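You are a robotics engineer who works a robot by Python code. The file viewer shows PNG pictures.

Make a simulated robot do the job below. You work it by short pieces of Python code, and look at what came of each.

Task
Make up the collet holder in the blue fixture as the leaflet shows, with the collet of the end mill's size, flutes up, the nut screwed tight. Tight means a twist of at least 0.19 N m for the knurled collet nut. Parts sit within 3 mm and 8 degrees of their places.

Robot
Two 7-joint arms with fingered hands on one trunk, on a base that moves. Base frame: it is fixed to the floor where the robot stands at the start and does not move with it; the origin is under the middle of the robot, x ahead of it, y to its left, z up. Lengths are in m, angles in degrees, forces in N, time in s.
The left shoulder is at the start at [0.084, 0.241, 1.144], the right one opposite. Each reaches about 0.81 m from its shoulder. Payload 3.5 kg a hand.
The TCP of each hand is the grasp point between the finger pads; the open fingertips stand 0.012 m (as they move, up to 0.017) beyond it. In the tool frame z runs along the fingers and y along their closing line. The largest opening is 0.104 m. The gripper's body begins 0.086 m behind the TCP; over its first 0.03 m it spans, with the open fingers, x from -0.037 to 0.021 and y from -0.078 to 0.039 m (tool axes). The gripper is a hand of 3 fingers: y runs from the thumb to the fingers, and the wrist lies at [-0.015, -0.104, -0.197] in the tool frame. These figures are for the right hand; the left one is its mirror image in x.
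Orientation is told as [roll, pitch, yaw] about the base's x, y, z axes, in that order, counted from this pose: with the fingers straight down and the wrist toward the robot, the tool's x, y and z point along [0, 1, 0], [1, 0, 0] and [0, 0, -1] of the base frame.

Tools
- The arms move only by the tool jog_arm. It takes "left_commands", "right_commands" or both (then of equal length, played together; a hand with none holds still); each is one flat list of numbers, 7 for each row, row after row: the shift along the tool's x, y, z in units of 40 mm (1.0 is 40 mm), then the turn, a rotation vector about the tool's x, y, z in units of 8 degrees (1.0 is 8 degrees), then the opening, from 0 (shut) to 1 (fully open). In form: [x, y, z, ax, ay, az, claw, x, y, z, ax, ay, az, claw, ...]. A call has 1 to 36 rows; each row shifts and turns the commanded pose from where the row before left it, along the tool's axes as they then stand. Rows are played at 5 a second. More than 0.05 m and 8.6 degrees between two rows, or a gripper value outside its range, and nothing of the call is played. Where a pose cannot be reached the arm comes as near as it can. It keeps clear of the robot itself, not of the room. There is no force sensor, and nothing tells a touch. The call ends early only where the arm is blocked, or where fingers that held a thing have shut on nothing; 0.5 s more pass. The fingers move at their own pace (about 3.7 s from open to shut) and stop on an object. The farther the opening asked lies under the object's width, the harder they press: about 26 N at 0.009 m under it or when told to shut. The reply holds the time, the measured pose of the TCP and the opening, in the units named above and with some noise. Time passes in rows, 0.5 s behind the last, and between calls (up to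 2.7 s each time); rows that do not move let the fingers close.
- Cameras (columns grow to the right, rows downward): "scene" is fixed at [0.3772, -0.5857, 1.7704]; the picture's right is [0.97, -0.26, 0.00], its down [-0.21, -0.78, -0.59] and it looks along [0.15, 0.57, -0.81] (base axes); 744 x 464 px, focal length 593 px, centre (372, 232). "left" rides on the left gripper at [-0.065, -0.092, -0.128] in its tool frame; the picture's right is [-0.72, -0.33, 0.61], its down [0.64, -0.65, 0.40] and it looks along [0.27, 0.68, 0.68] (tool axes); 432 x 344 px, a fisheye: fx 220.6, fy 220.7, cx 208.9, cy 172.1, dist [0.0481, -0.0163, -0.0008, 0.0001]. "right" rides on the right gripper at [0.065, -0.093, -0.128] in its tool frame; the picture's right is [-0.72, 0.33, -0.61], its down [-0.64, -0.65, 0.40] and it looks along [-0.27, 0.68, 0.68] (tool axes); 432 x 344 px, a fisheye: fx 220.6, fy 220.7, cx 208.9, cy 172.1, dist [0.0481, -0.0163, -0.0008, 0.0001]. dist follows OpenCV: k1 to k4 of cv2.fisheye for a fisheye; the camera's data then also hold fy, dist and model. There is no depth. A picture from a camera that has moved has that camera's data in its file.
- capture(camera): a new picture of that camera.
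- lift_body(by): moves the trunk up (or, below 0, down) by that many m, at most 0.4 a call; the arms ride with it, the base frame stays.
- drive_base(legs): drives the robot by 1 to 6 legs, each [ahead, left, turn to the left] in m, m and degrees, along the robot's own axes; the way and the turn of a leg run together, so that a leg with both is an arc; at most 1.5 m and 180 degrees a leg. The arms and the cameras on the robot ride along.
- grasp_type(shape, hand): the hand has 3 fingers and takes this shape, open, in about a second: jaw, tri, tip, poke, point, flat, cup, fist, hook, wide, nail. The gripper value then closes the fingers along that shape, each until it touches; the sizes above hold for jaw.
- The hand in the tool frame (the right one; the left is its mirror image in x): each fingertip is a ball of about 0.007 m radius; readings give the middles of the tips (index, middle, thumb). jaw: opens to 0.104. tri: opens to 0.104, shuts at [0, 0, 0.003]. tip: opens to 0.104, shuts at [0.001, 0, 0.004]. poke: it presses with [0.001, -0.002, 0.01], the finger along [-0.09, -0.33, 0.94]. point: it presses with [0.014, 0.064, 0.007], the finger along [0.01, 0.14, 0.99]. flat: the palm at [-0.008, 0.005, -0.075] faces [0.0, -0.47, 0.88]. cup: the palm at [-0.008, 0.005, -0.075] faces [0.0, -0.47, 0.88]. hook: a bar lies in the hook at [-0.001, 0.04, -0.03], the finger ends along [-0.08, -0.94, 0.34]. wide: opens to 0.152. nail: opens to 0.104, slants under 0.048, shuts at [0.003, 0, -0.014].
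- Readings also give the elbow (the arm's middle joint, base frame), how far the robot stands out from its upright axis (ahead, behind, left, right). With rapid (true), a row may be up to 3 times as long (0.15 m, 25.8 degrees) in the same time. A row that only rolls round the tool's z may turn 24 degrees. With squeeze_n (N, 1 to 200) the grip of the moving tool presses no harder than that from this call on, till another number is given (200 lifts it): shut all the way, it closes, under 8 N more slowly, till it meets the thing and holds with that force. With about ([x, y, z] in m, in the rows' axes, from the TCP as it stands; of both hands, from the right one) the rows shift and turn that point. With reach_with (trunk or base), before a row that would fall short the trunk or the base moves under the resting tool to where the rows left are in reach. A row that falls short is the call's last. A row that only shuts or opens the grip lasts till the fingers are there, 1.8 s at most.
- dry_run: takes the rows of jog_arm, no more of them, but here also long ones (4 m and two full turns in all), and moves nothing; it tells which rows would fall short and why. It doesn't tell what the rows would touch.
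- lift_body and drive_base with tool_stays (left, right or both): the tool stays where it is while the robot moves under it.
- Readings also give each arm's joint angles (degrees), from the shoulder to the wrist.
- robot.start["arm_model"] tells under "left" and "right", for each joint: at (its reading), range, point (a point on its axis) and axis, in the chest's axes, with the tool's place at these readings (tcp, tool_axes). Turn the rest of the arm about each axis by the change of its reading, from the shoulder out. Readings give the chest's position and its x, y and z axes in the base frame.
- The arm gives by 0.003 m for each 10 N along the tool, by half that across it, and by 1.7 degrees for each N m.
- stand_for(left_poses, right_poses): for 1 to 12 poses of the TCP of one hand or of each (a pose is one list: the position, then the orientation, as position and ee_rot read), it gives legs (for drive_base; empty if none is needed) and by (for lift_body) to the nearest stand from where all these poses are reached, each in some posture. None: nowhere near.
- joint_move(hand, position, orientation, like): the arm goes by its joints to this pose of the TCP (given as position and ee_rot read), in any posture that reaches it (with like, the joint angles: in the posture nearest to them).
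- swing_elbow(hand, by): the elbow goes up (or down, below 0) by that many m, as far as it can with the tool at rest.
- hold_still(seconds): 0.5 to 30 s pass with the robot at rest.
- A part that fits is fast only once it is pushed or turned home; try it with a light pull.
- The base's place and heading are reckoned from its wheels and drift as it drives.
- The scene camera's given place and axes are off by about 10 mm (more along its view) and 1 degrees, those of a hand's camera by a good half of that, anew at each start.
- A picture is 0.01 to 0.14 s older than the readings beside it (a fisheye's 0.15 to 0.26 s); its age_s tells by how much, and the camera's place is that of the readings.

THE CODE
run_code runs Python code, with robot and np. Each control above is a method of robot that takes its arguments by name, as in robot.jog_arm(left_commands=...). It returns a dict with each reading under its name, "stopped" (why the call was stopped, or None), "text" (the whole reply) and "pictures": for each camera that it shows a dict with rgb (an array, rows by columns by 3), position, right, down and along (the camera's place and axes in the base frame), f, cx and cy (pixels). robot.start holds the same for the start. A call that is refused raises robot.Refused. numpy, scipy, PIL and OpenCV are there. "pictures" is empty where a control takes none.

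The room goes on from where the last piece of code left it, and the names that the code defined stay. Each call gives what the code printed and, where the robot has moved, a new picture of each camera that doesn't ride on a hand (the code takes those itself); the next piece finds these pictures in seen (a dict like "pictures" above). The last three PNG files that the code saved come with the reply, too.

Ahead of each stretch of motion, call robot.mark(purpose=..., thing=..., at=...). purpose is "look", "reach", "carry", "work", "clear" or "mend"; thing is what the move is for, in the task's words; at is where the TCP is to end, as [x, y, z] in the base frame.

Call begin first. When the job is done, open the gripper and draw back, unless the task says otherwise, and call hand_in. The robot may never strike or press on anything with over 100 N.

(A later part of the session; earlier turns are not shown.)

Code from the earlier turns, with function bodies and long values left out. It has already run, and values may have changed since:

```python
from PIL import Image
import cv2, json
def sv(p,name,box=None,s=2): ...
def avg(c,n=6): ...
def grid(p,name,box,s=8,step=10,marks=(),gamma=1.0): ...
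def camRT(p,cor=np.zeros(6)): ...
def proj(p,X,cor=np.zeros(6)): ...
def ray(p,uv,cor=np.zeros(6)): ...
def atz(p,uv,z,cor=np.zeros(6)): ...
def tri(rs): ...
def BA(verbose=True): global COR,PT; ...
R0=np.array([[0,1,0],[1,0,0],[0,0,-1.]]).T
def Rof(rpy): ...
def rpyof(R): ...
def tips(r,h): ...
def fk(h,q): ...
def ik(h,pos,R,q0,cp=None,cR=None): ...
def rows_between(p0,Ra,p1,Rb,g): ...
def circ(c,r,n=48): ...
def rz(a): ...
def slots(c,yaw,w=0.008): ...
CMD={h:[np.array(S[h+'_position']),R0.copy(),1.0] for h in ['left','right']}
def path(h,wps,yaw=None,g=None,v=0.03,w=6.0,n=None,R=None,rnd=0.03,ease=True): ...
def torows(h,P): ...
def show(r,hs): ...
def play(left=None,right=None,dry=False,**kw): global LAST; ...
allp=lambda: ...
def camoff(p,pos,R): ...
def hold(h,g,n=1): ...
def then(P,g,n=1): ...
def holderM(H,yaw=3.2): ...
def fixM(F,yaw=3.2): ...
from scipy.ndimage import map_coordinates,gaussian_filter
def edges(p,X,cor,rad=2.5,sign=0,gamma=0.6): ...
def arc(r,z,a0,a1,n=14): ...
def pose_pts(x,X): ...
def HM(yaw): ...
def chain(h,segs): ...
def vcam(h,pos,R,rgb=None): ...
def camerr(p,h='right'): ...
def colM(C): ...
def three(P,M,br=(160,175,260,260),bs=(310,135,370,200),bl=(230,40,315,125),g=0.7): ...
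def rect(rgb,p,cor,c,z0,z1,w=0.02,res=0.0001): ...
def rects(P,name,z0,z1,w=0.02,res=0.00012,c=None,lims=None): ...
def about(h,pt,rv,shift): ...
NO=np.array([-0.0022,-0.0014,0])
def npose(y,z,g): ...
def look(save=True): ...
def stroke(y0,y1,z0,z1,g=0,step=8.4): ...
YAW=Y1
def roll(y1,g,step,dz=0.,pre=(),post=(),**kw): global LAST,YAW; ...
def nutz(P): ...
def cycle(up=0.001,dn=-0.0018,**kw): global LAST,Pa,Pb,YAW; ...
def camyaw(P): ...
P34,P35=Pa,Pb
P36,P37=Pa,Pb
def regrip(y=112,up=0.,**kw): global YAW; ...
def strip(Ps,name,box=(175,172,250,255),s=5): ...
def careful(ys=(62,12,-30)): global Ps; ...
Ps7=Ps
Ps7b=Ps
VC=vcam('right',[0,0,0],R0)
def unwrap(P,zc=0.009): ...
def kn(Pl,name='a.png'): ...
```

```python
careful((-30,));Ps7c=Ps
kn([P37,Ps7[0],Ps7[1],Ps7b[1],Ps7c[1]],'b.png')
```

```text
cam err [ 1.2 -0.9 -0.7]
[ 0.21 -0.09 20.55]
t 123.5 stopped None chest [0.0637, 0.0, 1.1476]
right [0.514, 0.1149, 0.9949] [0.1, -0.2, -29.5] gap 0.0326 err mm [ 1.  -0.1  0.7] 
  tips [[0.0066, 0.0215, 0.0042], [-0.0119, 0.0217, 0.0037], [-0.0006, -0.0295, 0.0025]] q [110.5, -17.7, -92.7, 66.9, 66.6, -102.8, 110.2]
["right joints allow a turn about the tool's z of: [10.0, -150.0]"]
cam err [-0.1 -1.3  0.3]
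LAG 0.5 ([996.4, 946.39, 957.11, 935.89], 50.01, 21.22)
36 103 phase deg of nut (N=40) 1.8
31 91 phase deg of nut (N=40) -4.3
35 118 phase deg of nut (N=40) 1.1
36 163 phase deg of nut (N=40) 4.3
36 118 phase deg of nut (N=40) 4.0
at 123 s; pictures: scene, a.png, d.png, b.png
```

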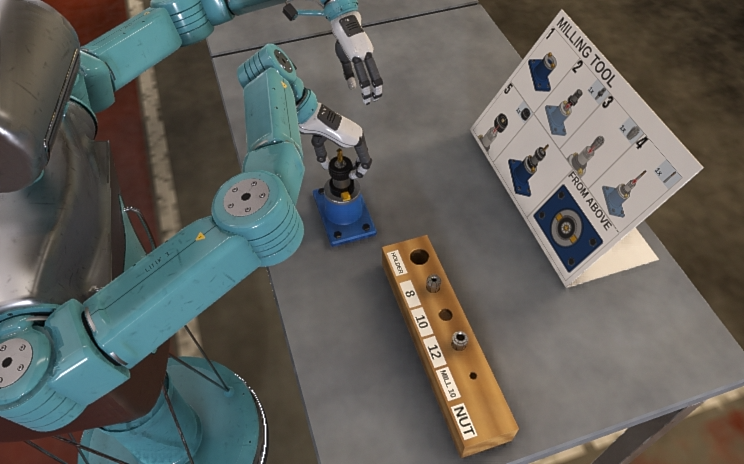

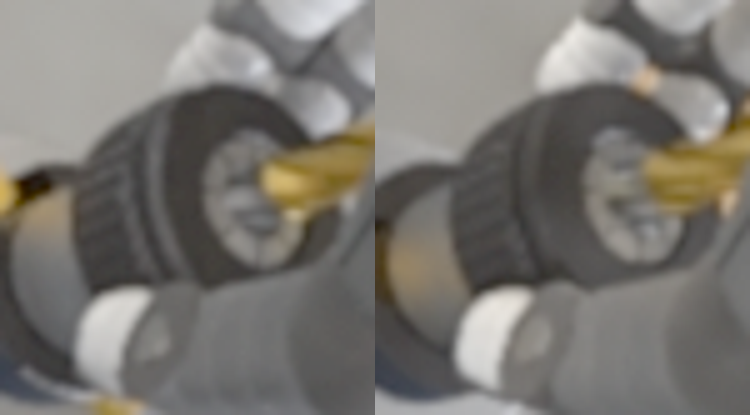

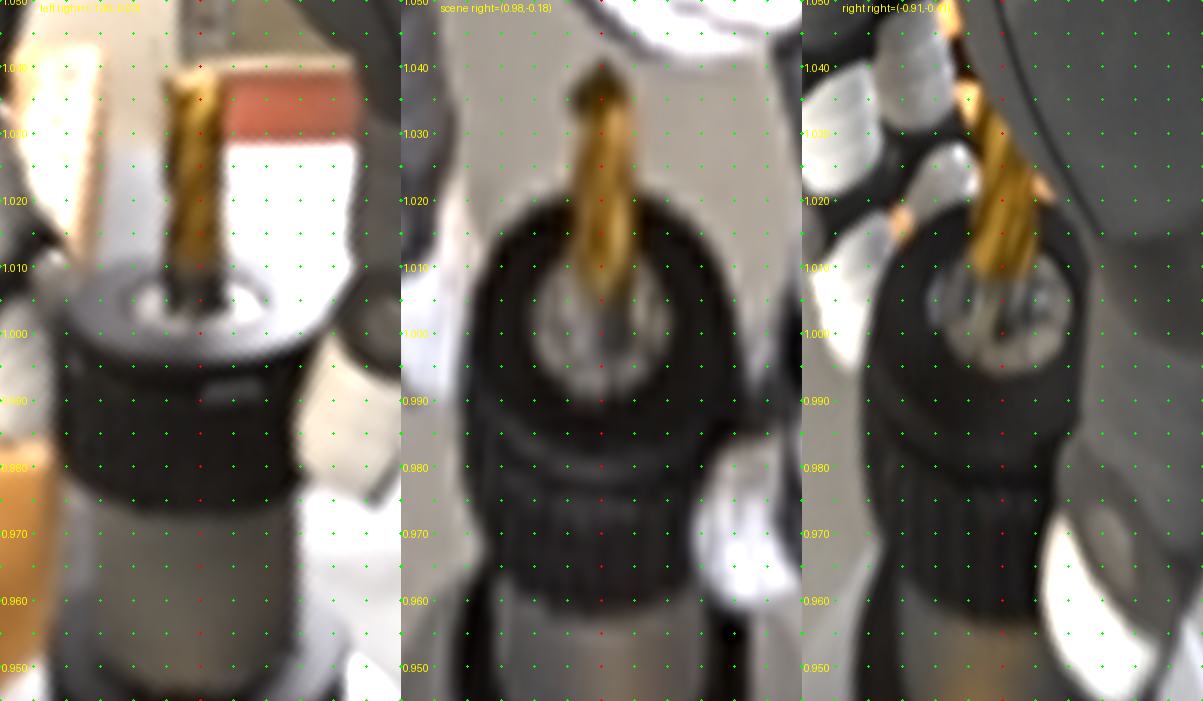

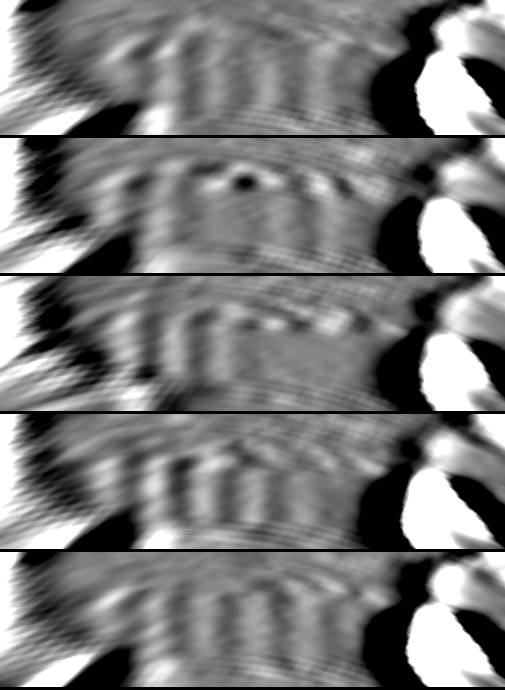

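```python
r=regrip(y=40,up=0.0005,squeeze_n=200)
Q0=look(False);print(camyaw(Q0),nutz(Q0))
r=roll(15,0,5.0);Q1=look(False);print(camyaw(Q1),nutz(Q1))
strip([Q0,Q1],'a.png');kn([Ps7b[1],Ps7c[1],Q0,Q1],'b.png')
rects(Q1,'d.png',0.945,1.05,w=0.03,res=0.00015,lims=dict(left=(0,180),scene=(0,150),right=(0,130)))
```

```text
t 127.6 stopped None chest [0.0648, 0.0003, 1.1462]
right [0.5098, 0.1169, 0.9958] [-0.2, 0.2, 40.4] gap 0.0338 err mm [-0.6  0.5  1.1] 
  tips [[0.0063, 0.0207, 0.0045], [-0.0126, 0.0227, 0.0042], [-0.0009, -0.028, 0.0028]] q [107.4, 4.5, -88.9, 88.8, 69.7, -66.2, 49.4]
["right joints allow a turn about the tool's z of: [80.0, -80.0]"]
cam err [ 0.6 -0.3  0.5]
[-0.07  0.13 40.42] ([996.11, 945.91, 957.13, 935.95], 50.2, 21.18)
t 129.2 stopped None chest [0.0649, 0.0005, 1.1464]
right [0.5105, 0.1177, 0.9953] [0.1, 0.2, 15.3] gap 0.033 err mm [-1.   1.4  0.6] 
  tips [[0.0063, 0.0207, 0.0045], [-0.0105, 0.0234, 0.004], [-0.0005, -0.0269, 0.0032]] q [109.8, -1.6, -91.1, 87.5, 63.8, -79.4, 77.3]
["right joints allow a turn about the tool's z of: [50.0, -110.0]"]
cam err [ 0.1 -0.7  1.6]
[ 0.16  0.19 15.2 ] ([996.2, 946.43, 956.99, 935.88], 49.77, 21.11)
36 163 phase deg of nut (N=40) 4.3
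36 118 phase deg of nut (N=40) 4.0
36 154 phase deg of nut (N=40) -4.5
35 147 phase deg of nut (N=40) 3.0
at 129 s; pictures: scene, a.png, b.png, d.png
```

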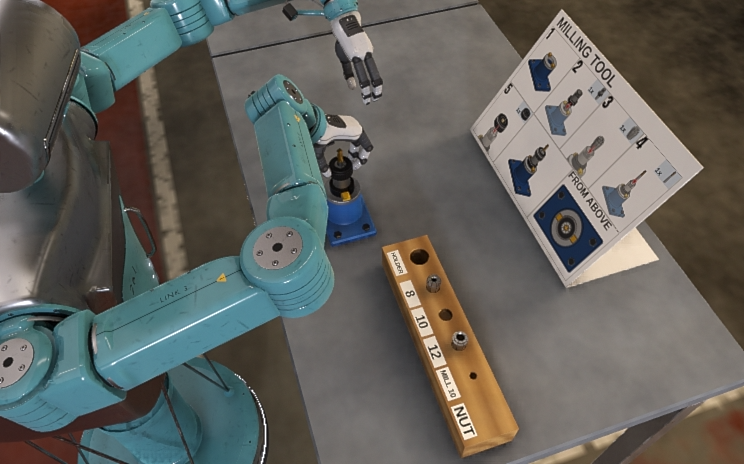

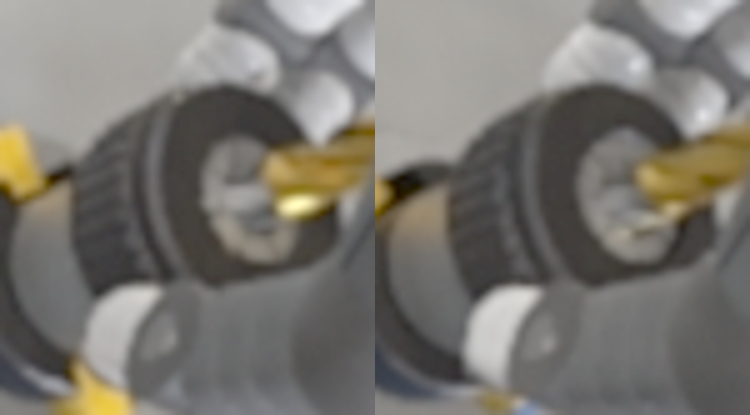

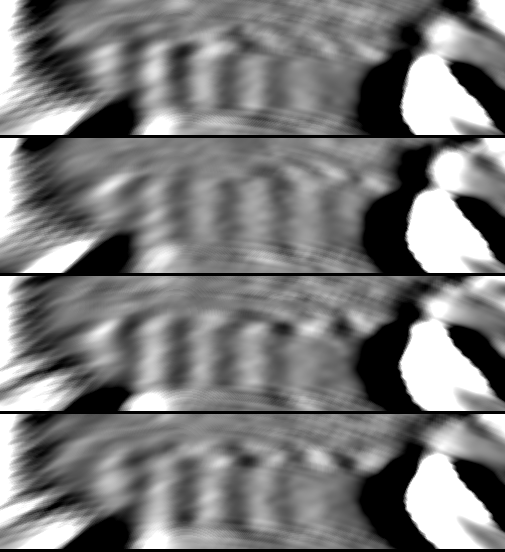

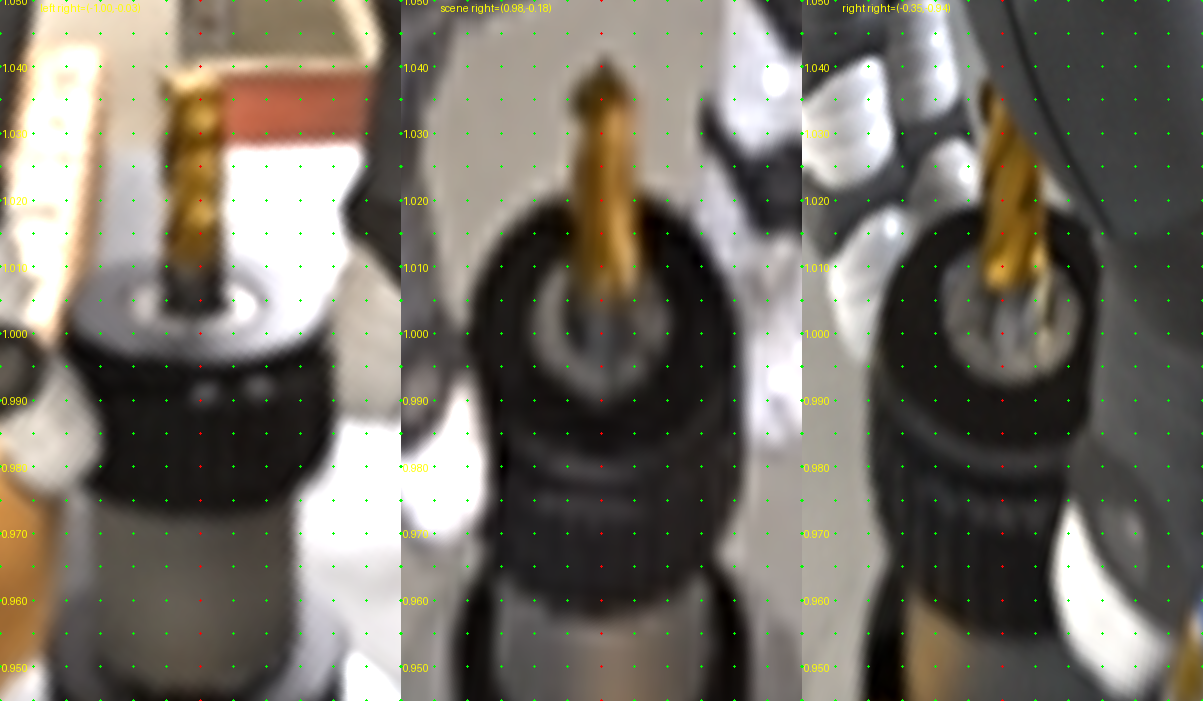

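```python
r=roll(-30,0,8.4,dz=-0.0003);Q2=look(False);print(camyaw(Q2),nutz(Q2))
strip([Q1,Q2],'a.png');kn([Q0,Q1,Q2],'b.png')
rects(Q2,'d.png',0.945,1.05,w=0.03,res=0.00015,lims=dict(left=(0,180),scene=(0,150),right=(0,130)))
```

```text
t 130.9 stopped None chest [0.064, -0.0008, 1.1484]
right [0.5123, 0.1152, 0.9959] [0.0, 0.1, -29.8] gap 0.0316 err mm [-0.7  0.2  1.5] 
  tips [[0.0076, 0.0216, 0.0048], [-0.0105, 0.0234, 0.004], [-0.0005, -0.0269, 0.0032]] q [110.2, -18.0, -92.0, 66.4, 66.3, -103.5, 110.1]
["right joints allow a turn about the tool's z of: [10.0, -150.0]"]
cam err [0.3 0.  1.3]
[  0.18   0.08 -29.9 ] ([996.37, 946.26, 956.81, 935.98], 50.11, 20.83)
36 154 phase deg of nut (N=40) -4.5
35 147 phase deg of nut (N=40) 3.0
35 137 phase deg of nut (N=40) 4.1
at 131 s; pictures: scene, a.png, b.png, d.png
```

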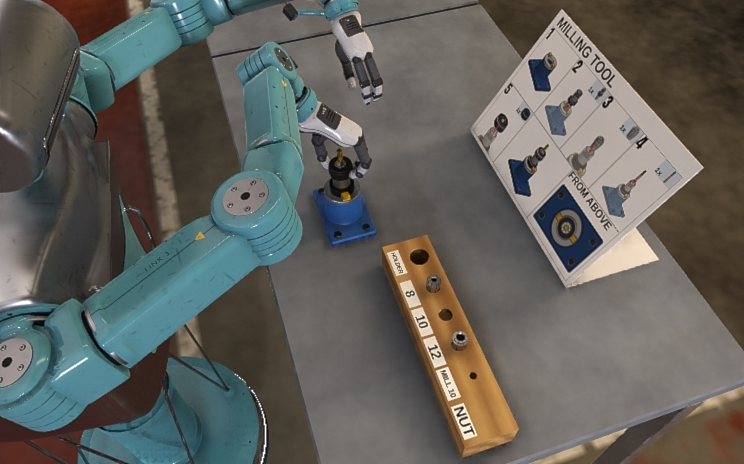

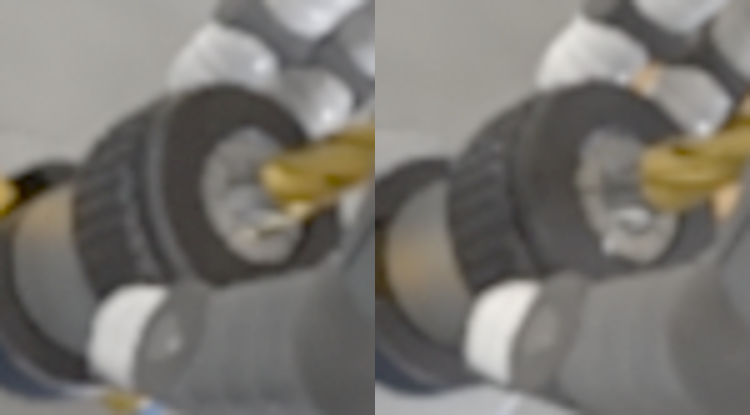

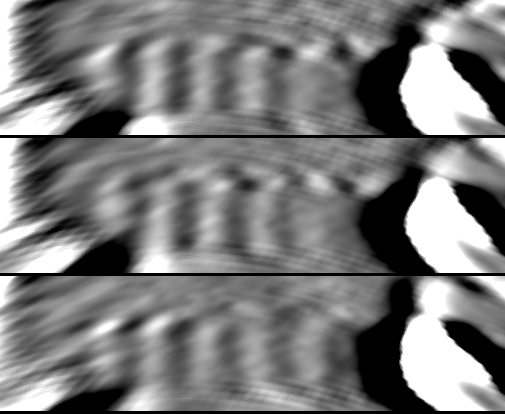

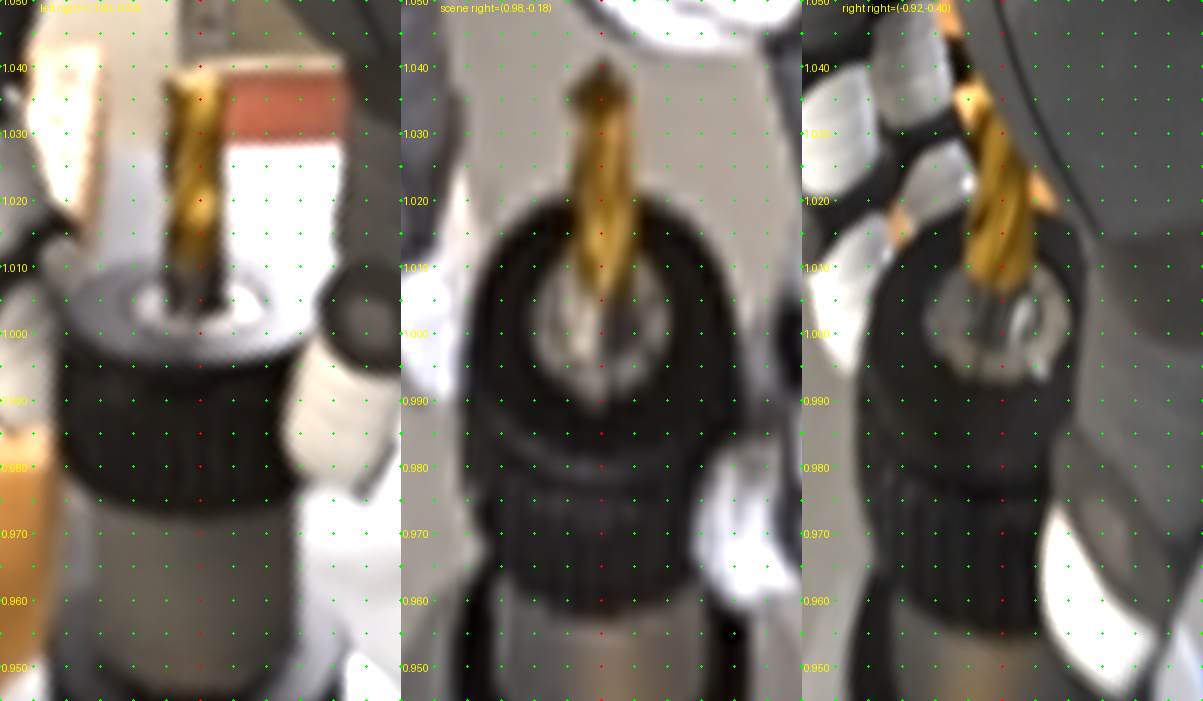

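```python
def careful(ys,thr=0.85):
    global Ps
    Ps=[look(False)];print(camyaw(Ps[0]))
    for y in ys:
        r=roll(y,0,8.4,dz=-0.0003);Ps.append(look(False));lag=(camyaw(Ps[-1])[2]+r['right_ee_rot'][2])/2-y;print('LAG',round(lag,2),nutz(Ps[-1]))
        if lag>thr or r['stopped']:break
    strip(Ps,'a.png');kn(Ps,'b.png');rects(Ps[-1],'d.png',0.945,1.05,w=0.03,res=0.00015,lims=dict(left=(0,180),scene=(0,150),right=(0,130)))
r=regrip(y=111,up=-0.0003);careful((36,-29));Ps9=Ps
```

```text
t 136.1 stopped None chest [0.0651, -0.0006, 1.1475]
right [0.5064, 0.1154, 0.9941] [0.0, -0.2, 111.3] gap 0.0304 err mm [-1.7  1.1  0. ] 
  tips [[0.0053, 0.0195, 0.0037], [-0.0126, 0.0196, 0.0043], [-0.0009, -0.0292, 0.0022]] q [100.0, -4.2, -77.5, 52.8, 112.6, -78.0, -55.6]
["right joints allow a turn about the tool's z of: [150.0, -20.0]"]
cam err [ 1.1 -0.   0.4]
[  0.06  -0.29 111.34]
t 138.4 stopped None chest [0.0635, 0.0012, 1.1483]
right [0.507, 0.1216, 0.995] [0.5, -0.6, 37.7] gap 0.0272 err mm [-3.5  5.2  1.2] 
  tips [[0.0068, 0.0159, 0.0039], [-0.0101, 0.0215, 0.005], [-0.007, -0.0288, 0.0011]] q [116.8, 3.2, -100.3, 89.6, 75.7, -56.9, 57.6]
["right joints allow a turn about the tool's z of: [70.0, -90.0]"]
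cam err [-2.3 -0.1 -0.2]
LAG 1.73 ([997.5, 947.55, 956.47, 935.78], 49.95, 20.69)
31 88 phase deg of nut (N=40) -1.6
24 558 phase deg of nut (N=40) -1.1
at 138 s; pictures: scene, a.png, b.png, d.png
```

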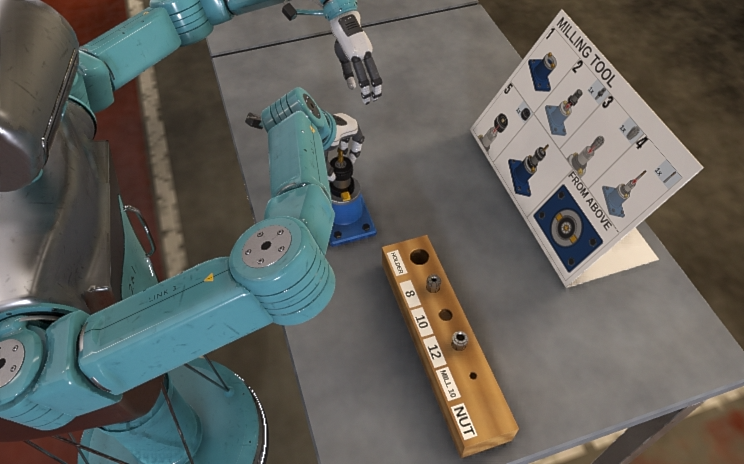

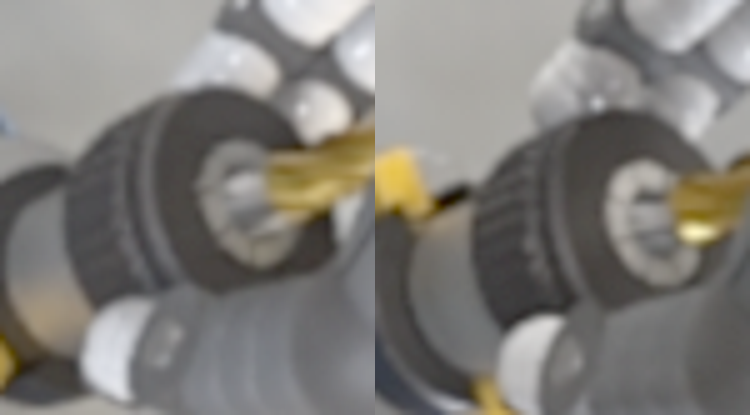

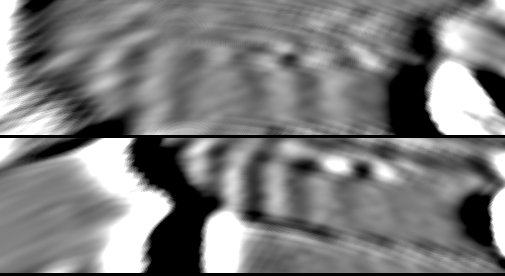

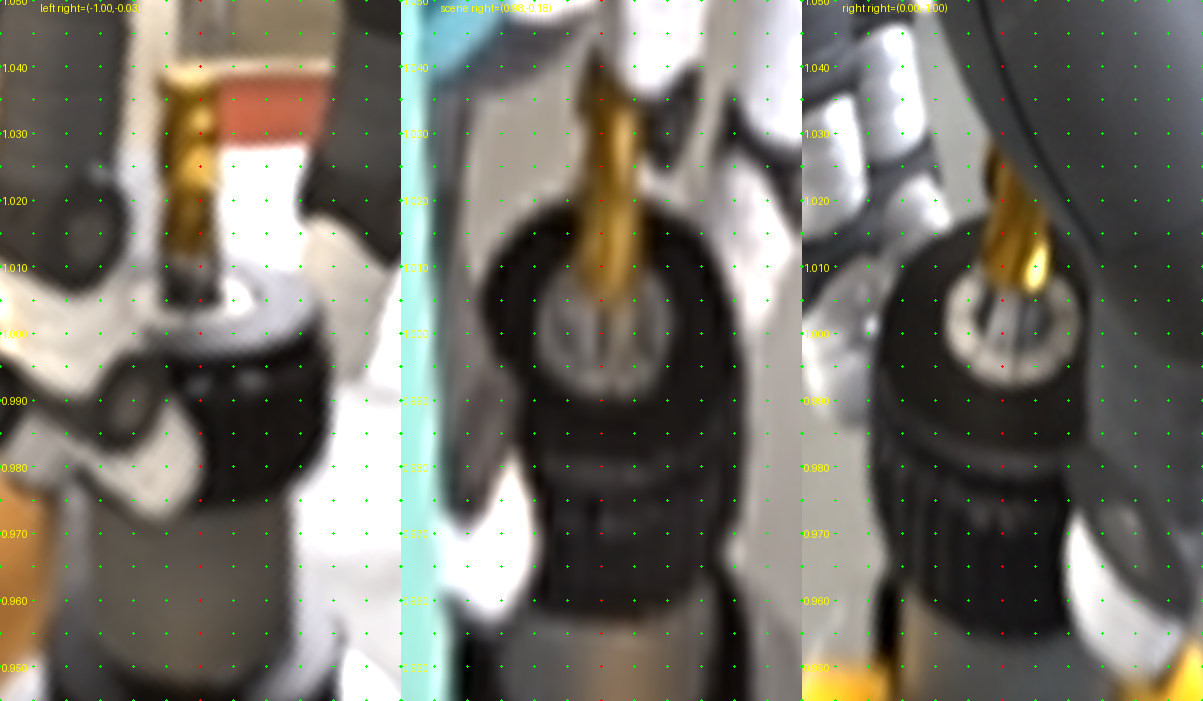

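```python
p0=CMD['right'][0];T=np.array([0.47,-0.10,1.10])
P=chain('right',[dict(wps=[p0],g=0.62,n=1),dict(wps=[p0+[0,0,0.062]],n=4,ease=False,g=0.72),dict(wps=[p0+[0,-0.005,0.095],T],yaw=10,g=1.0,v=0.035)])
t=play(right=P,dry=True)
if 'every row is in reach' in t:
    robot.mark(purpose='clear',thing='collet nut',at=T.tolist())
    r=play(right=P);PF=look(False);print(nutz(PF))
    rects(PF,'d.png',0.915,1.05,w=0.036,res=0.00018,lims=dict(left=(0,200),scene=(0,170),right=(0,150)))
    grid(PF['left'],'a.png',(225,40,370,200),6,gamma=0.7)
    sv(PF['right'],'b.png',None,2.5)
```

```text
15 rows: every row is in reach
right fingertips at the last pose, as now bent (base frame): [[0.485, -0.09, 1.098], [0.494, -0.106, 1.096], [0.443, -0.112, 1.099]]
t 142.9 stopped None chest [0.0646, 0.0003, 1.1472]
right [0.4697, -0.0993, 1.1012] [-0.1, 0.0, 10.3] gap 0.0987 err mm [-0.3  0.7  1.2] 
  tips [[0.0063, 0.0576, 0.0032], [-0.0118, 0.0594, 0.0044], [0.0004, -0.0591, 0.0009]] q [134.5, 38.0, -96.6, 119.6, 85.4, -77.9, 73.5]
["right joints allow a turn about the tool's z of: [140.0, -180.0]"]
cam err [ 0.5 -1.5  1.1]
([995.81, 945.83, 963.93, 937.2], 49.98, 26.73)
at 143 s; pictures: scene, d.png, a.png, b.png
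```

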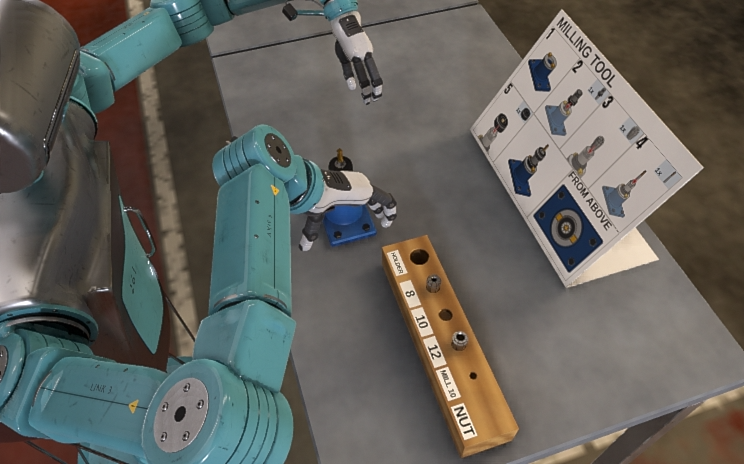

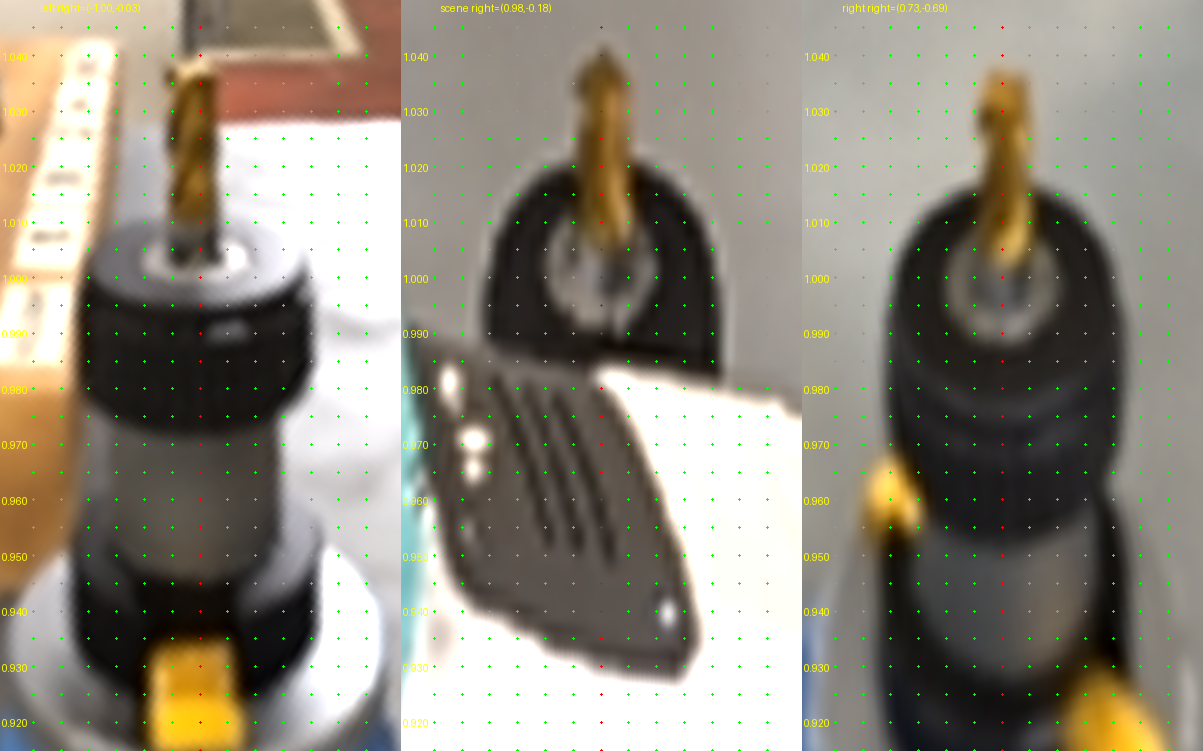

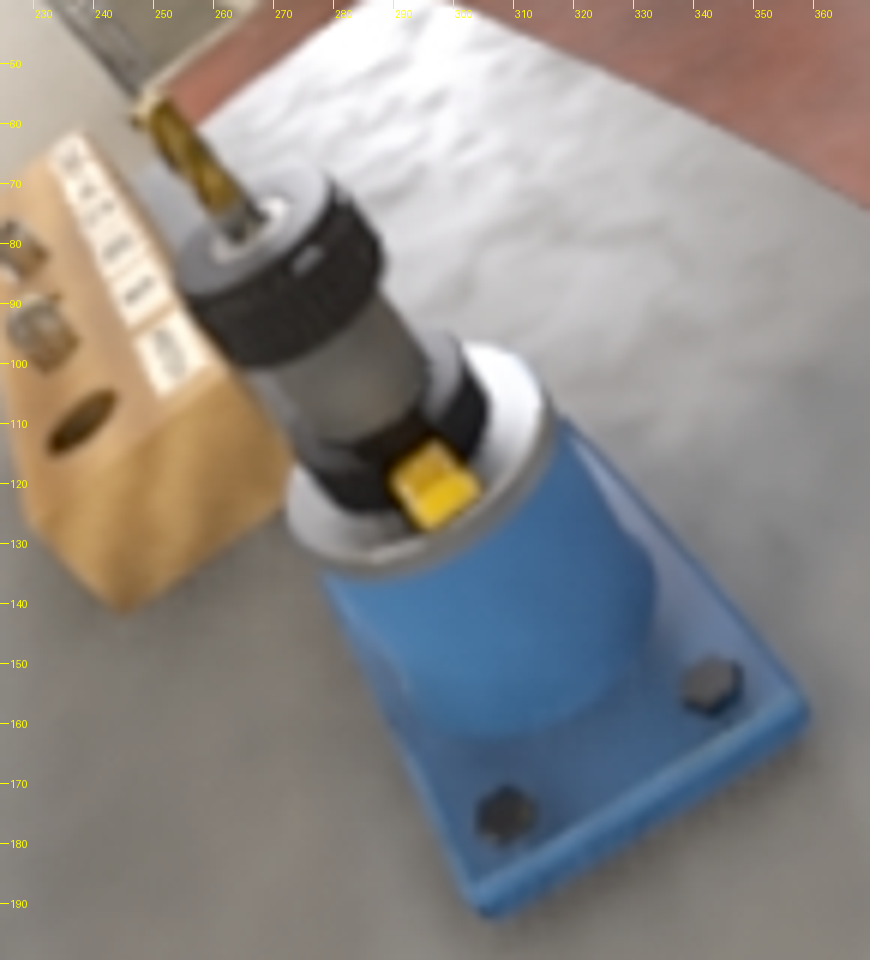

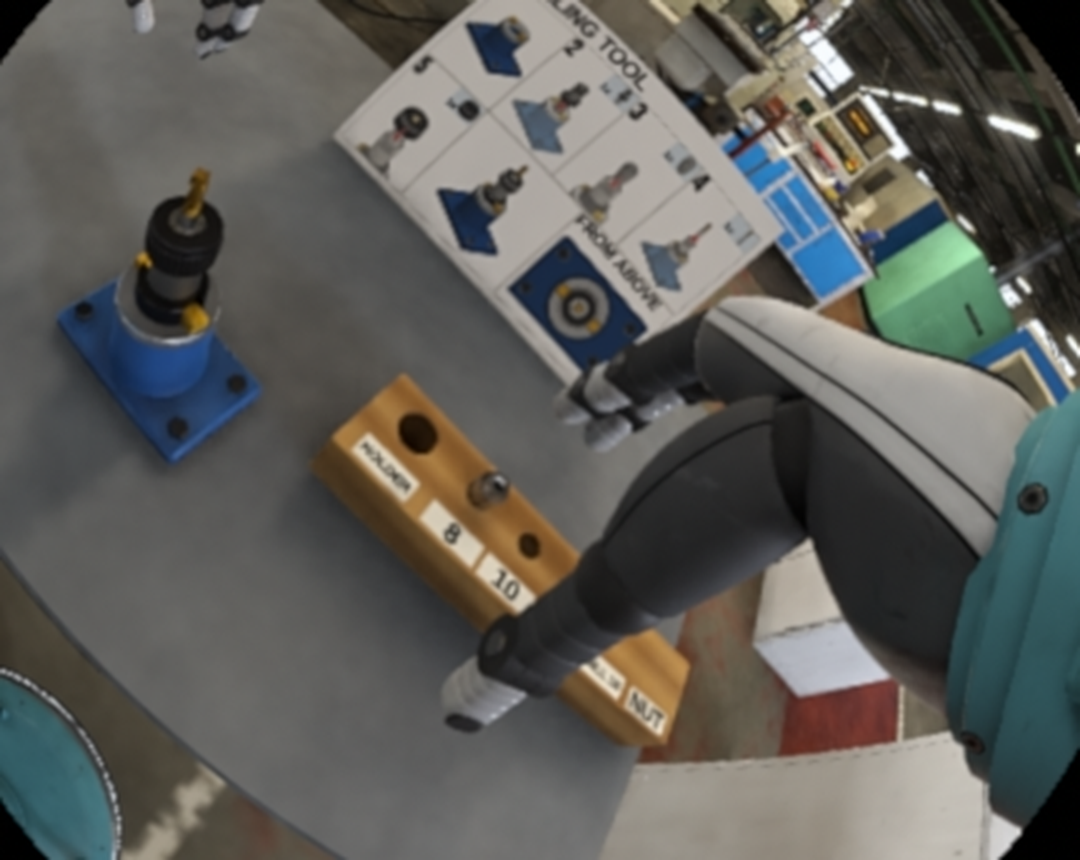

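Request:
hand_in()

```text
Handed in.
```

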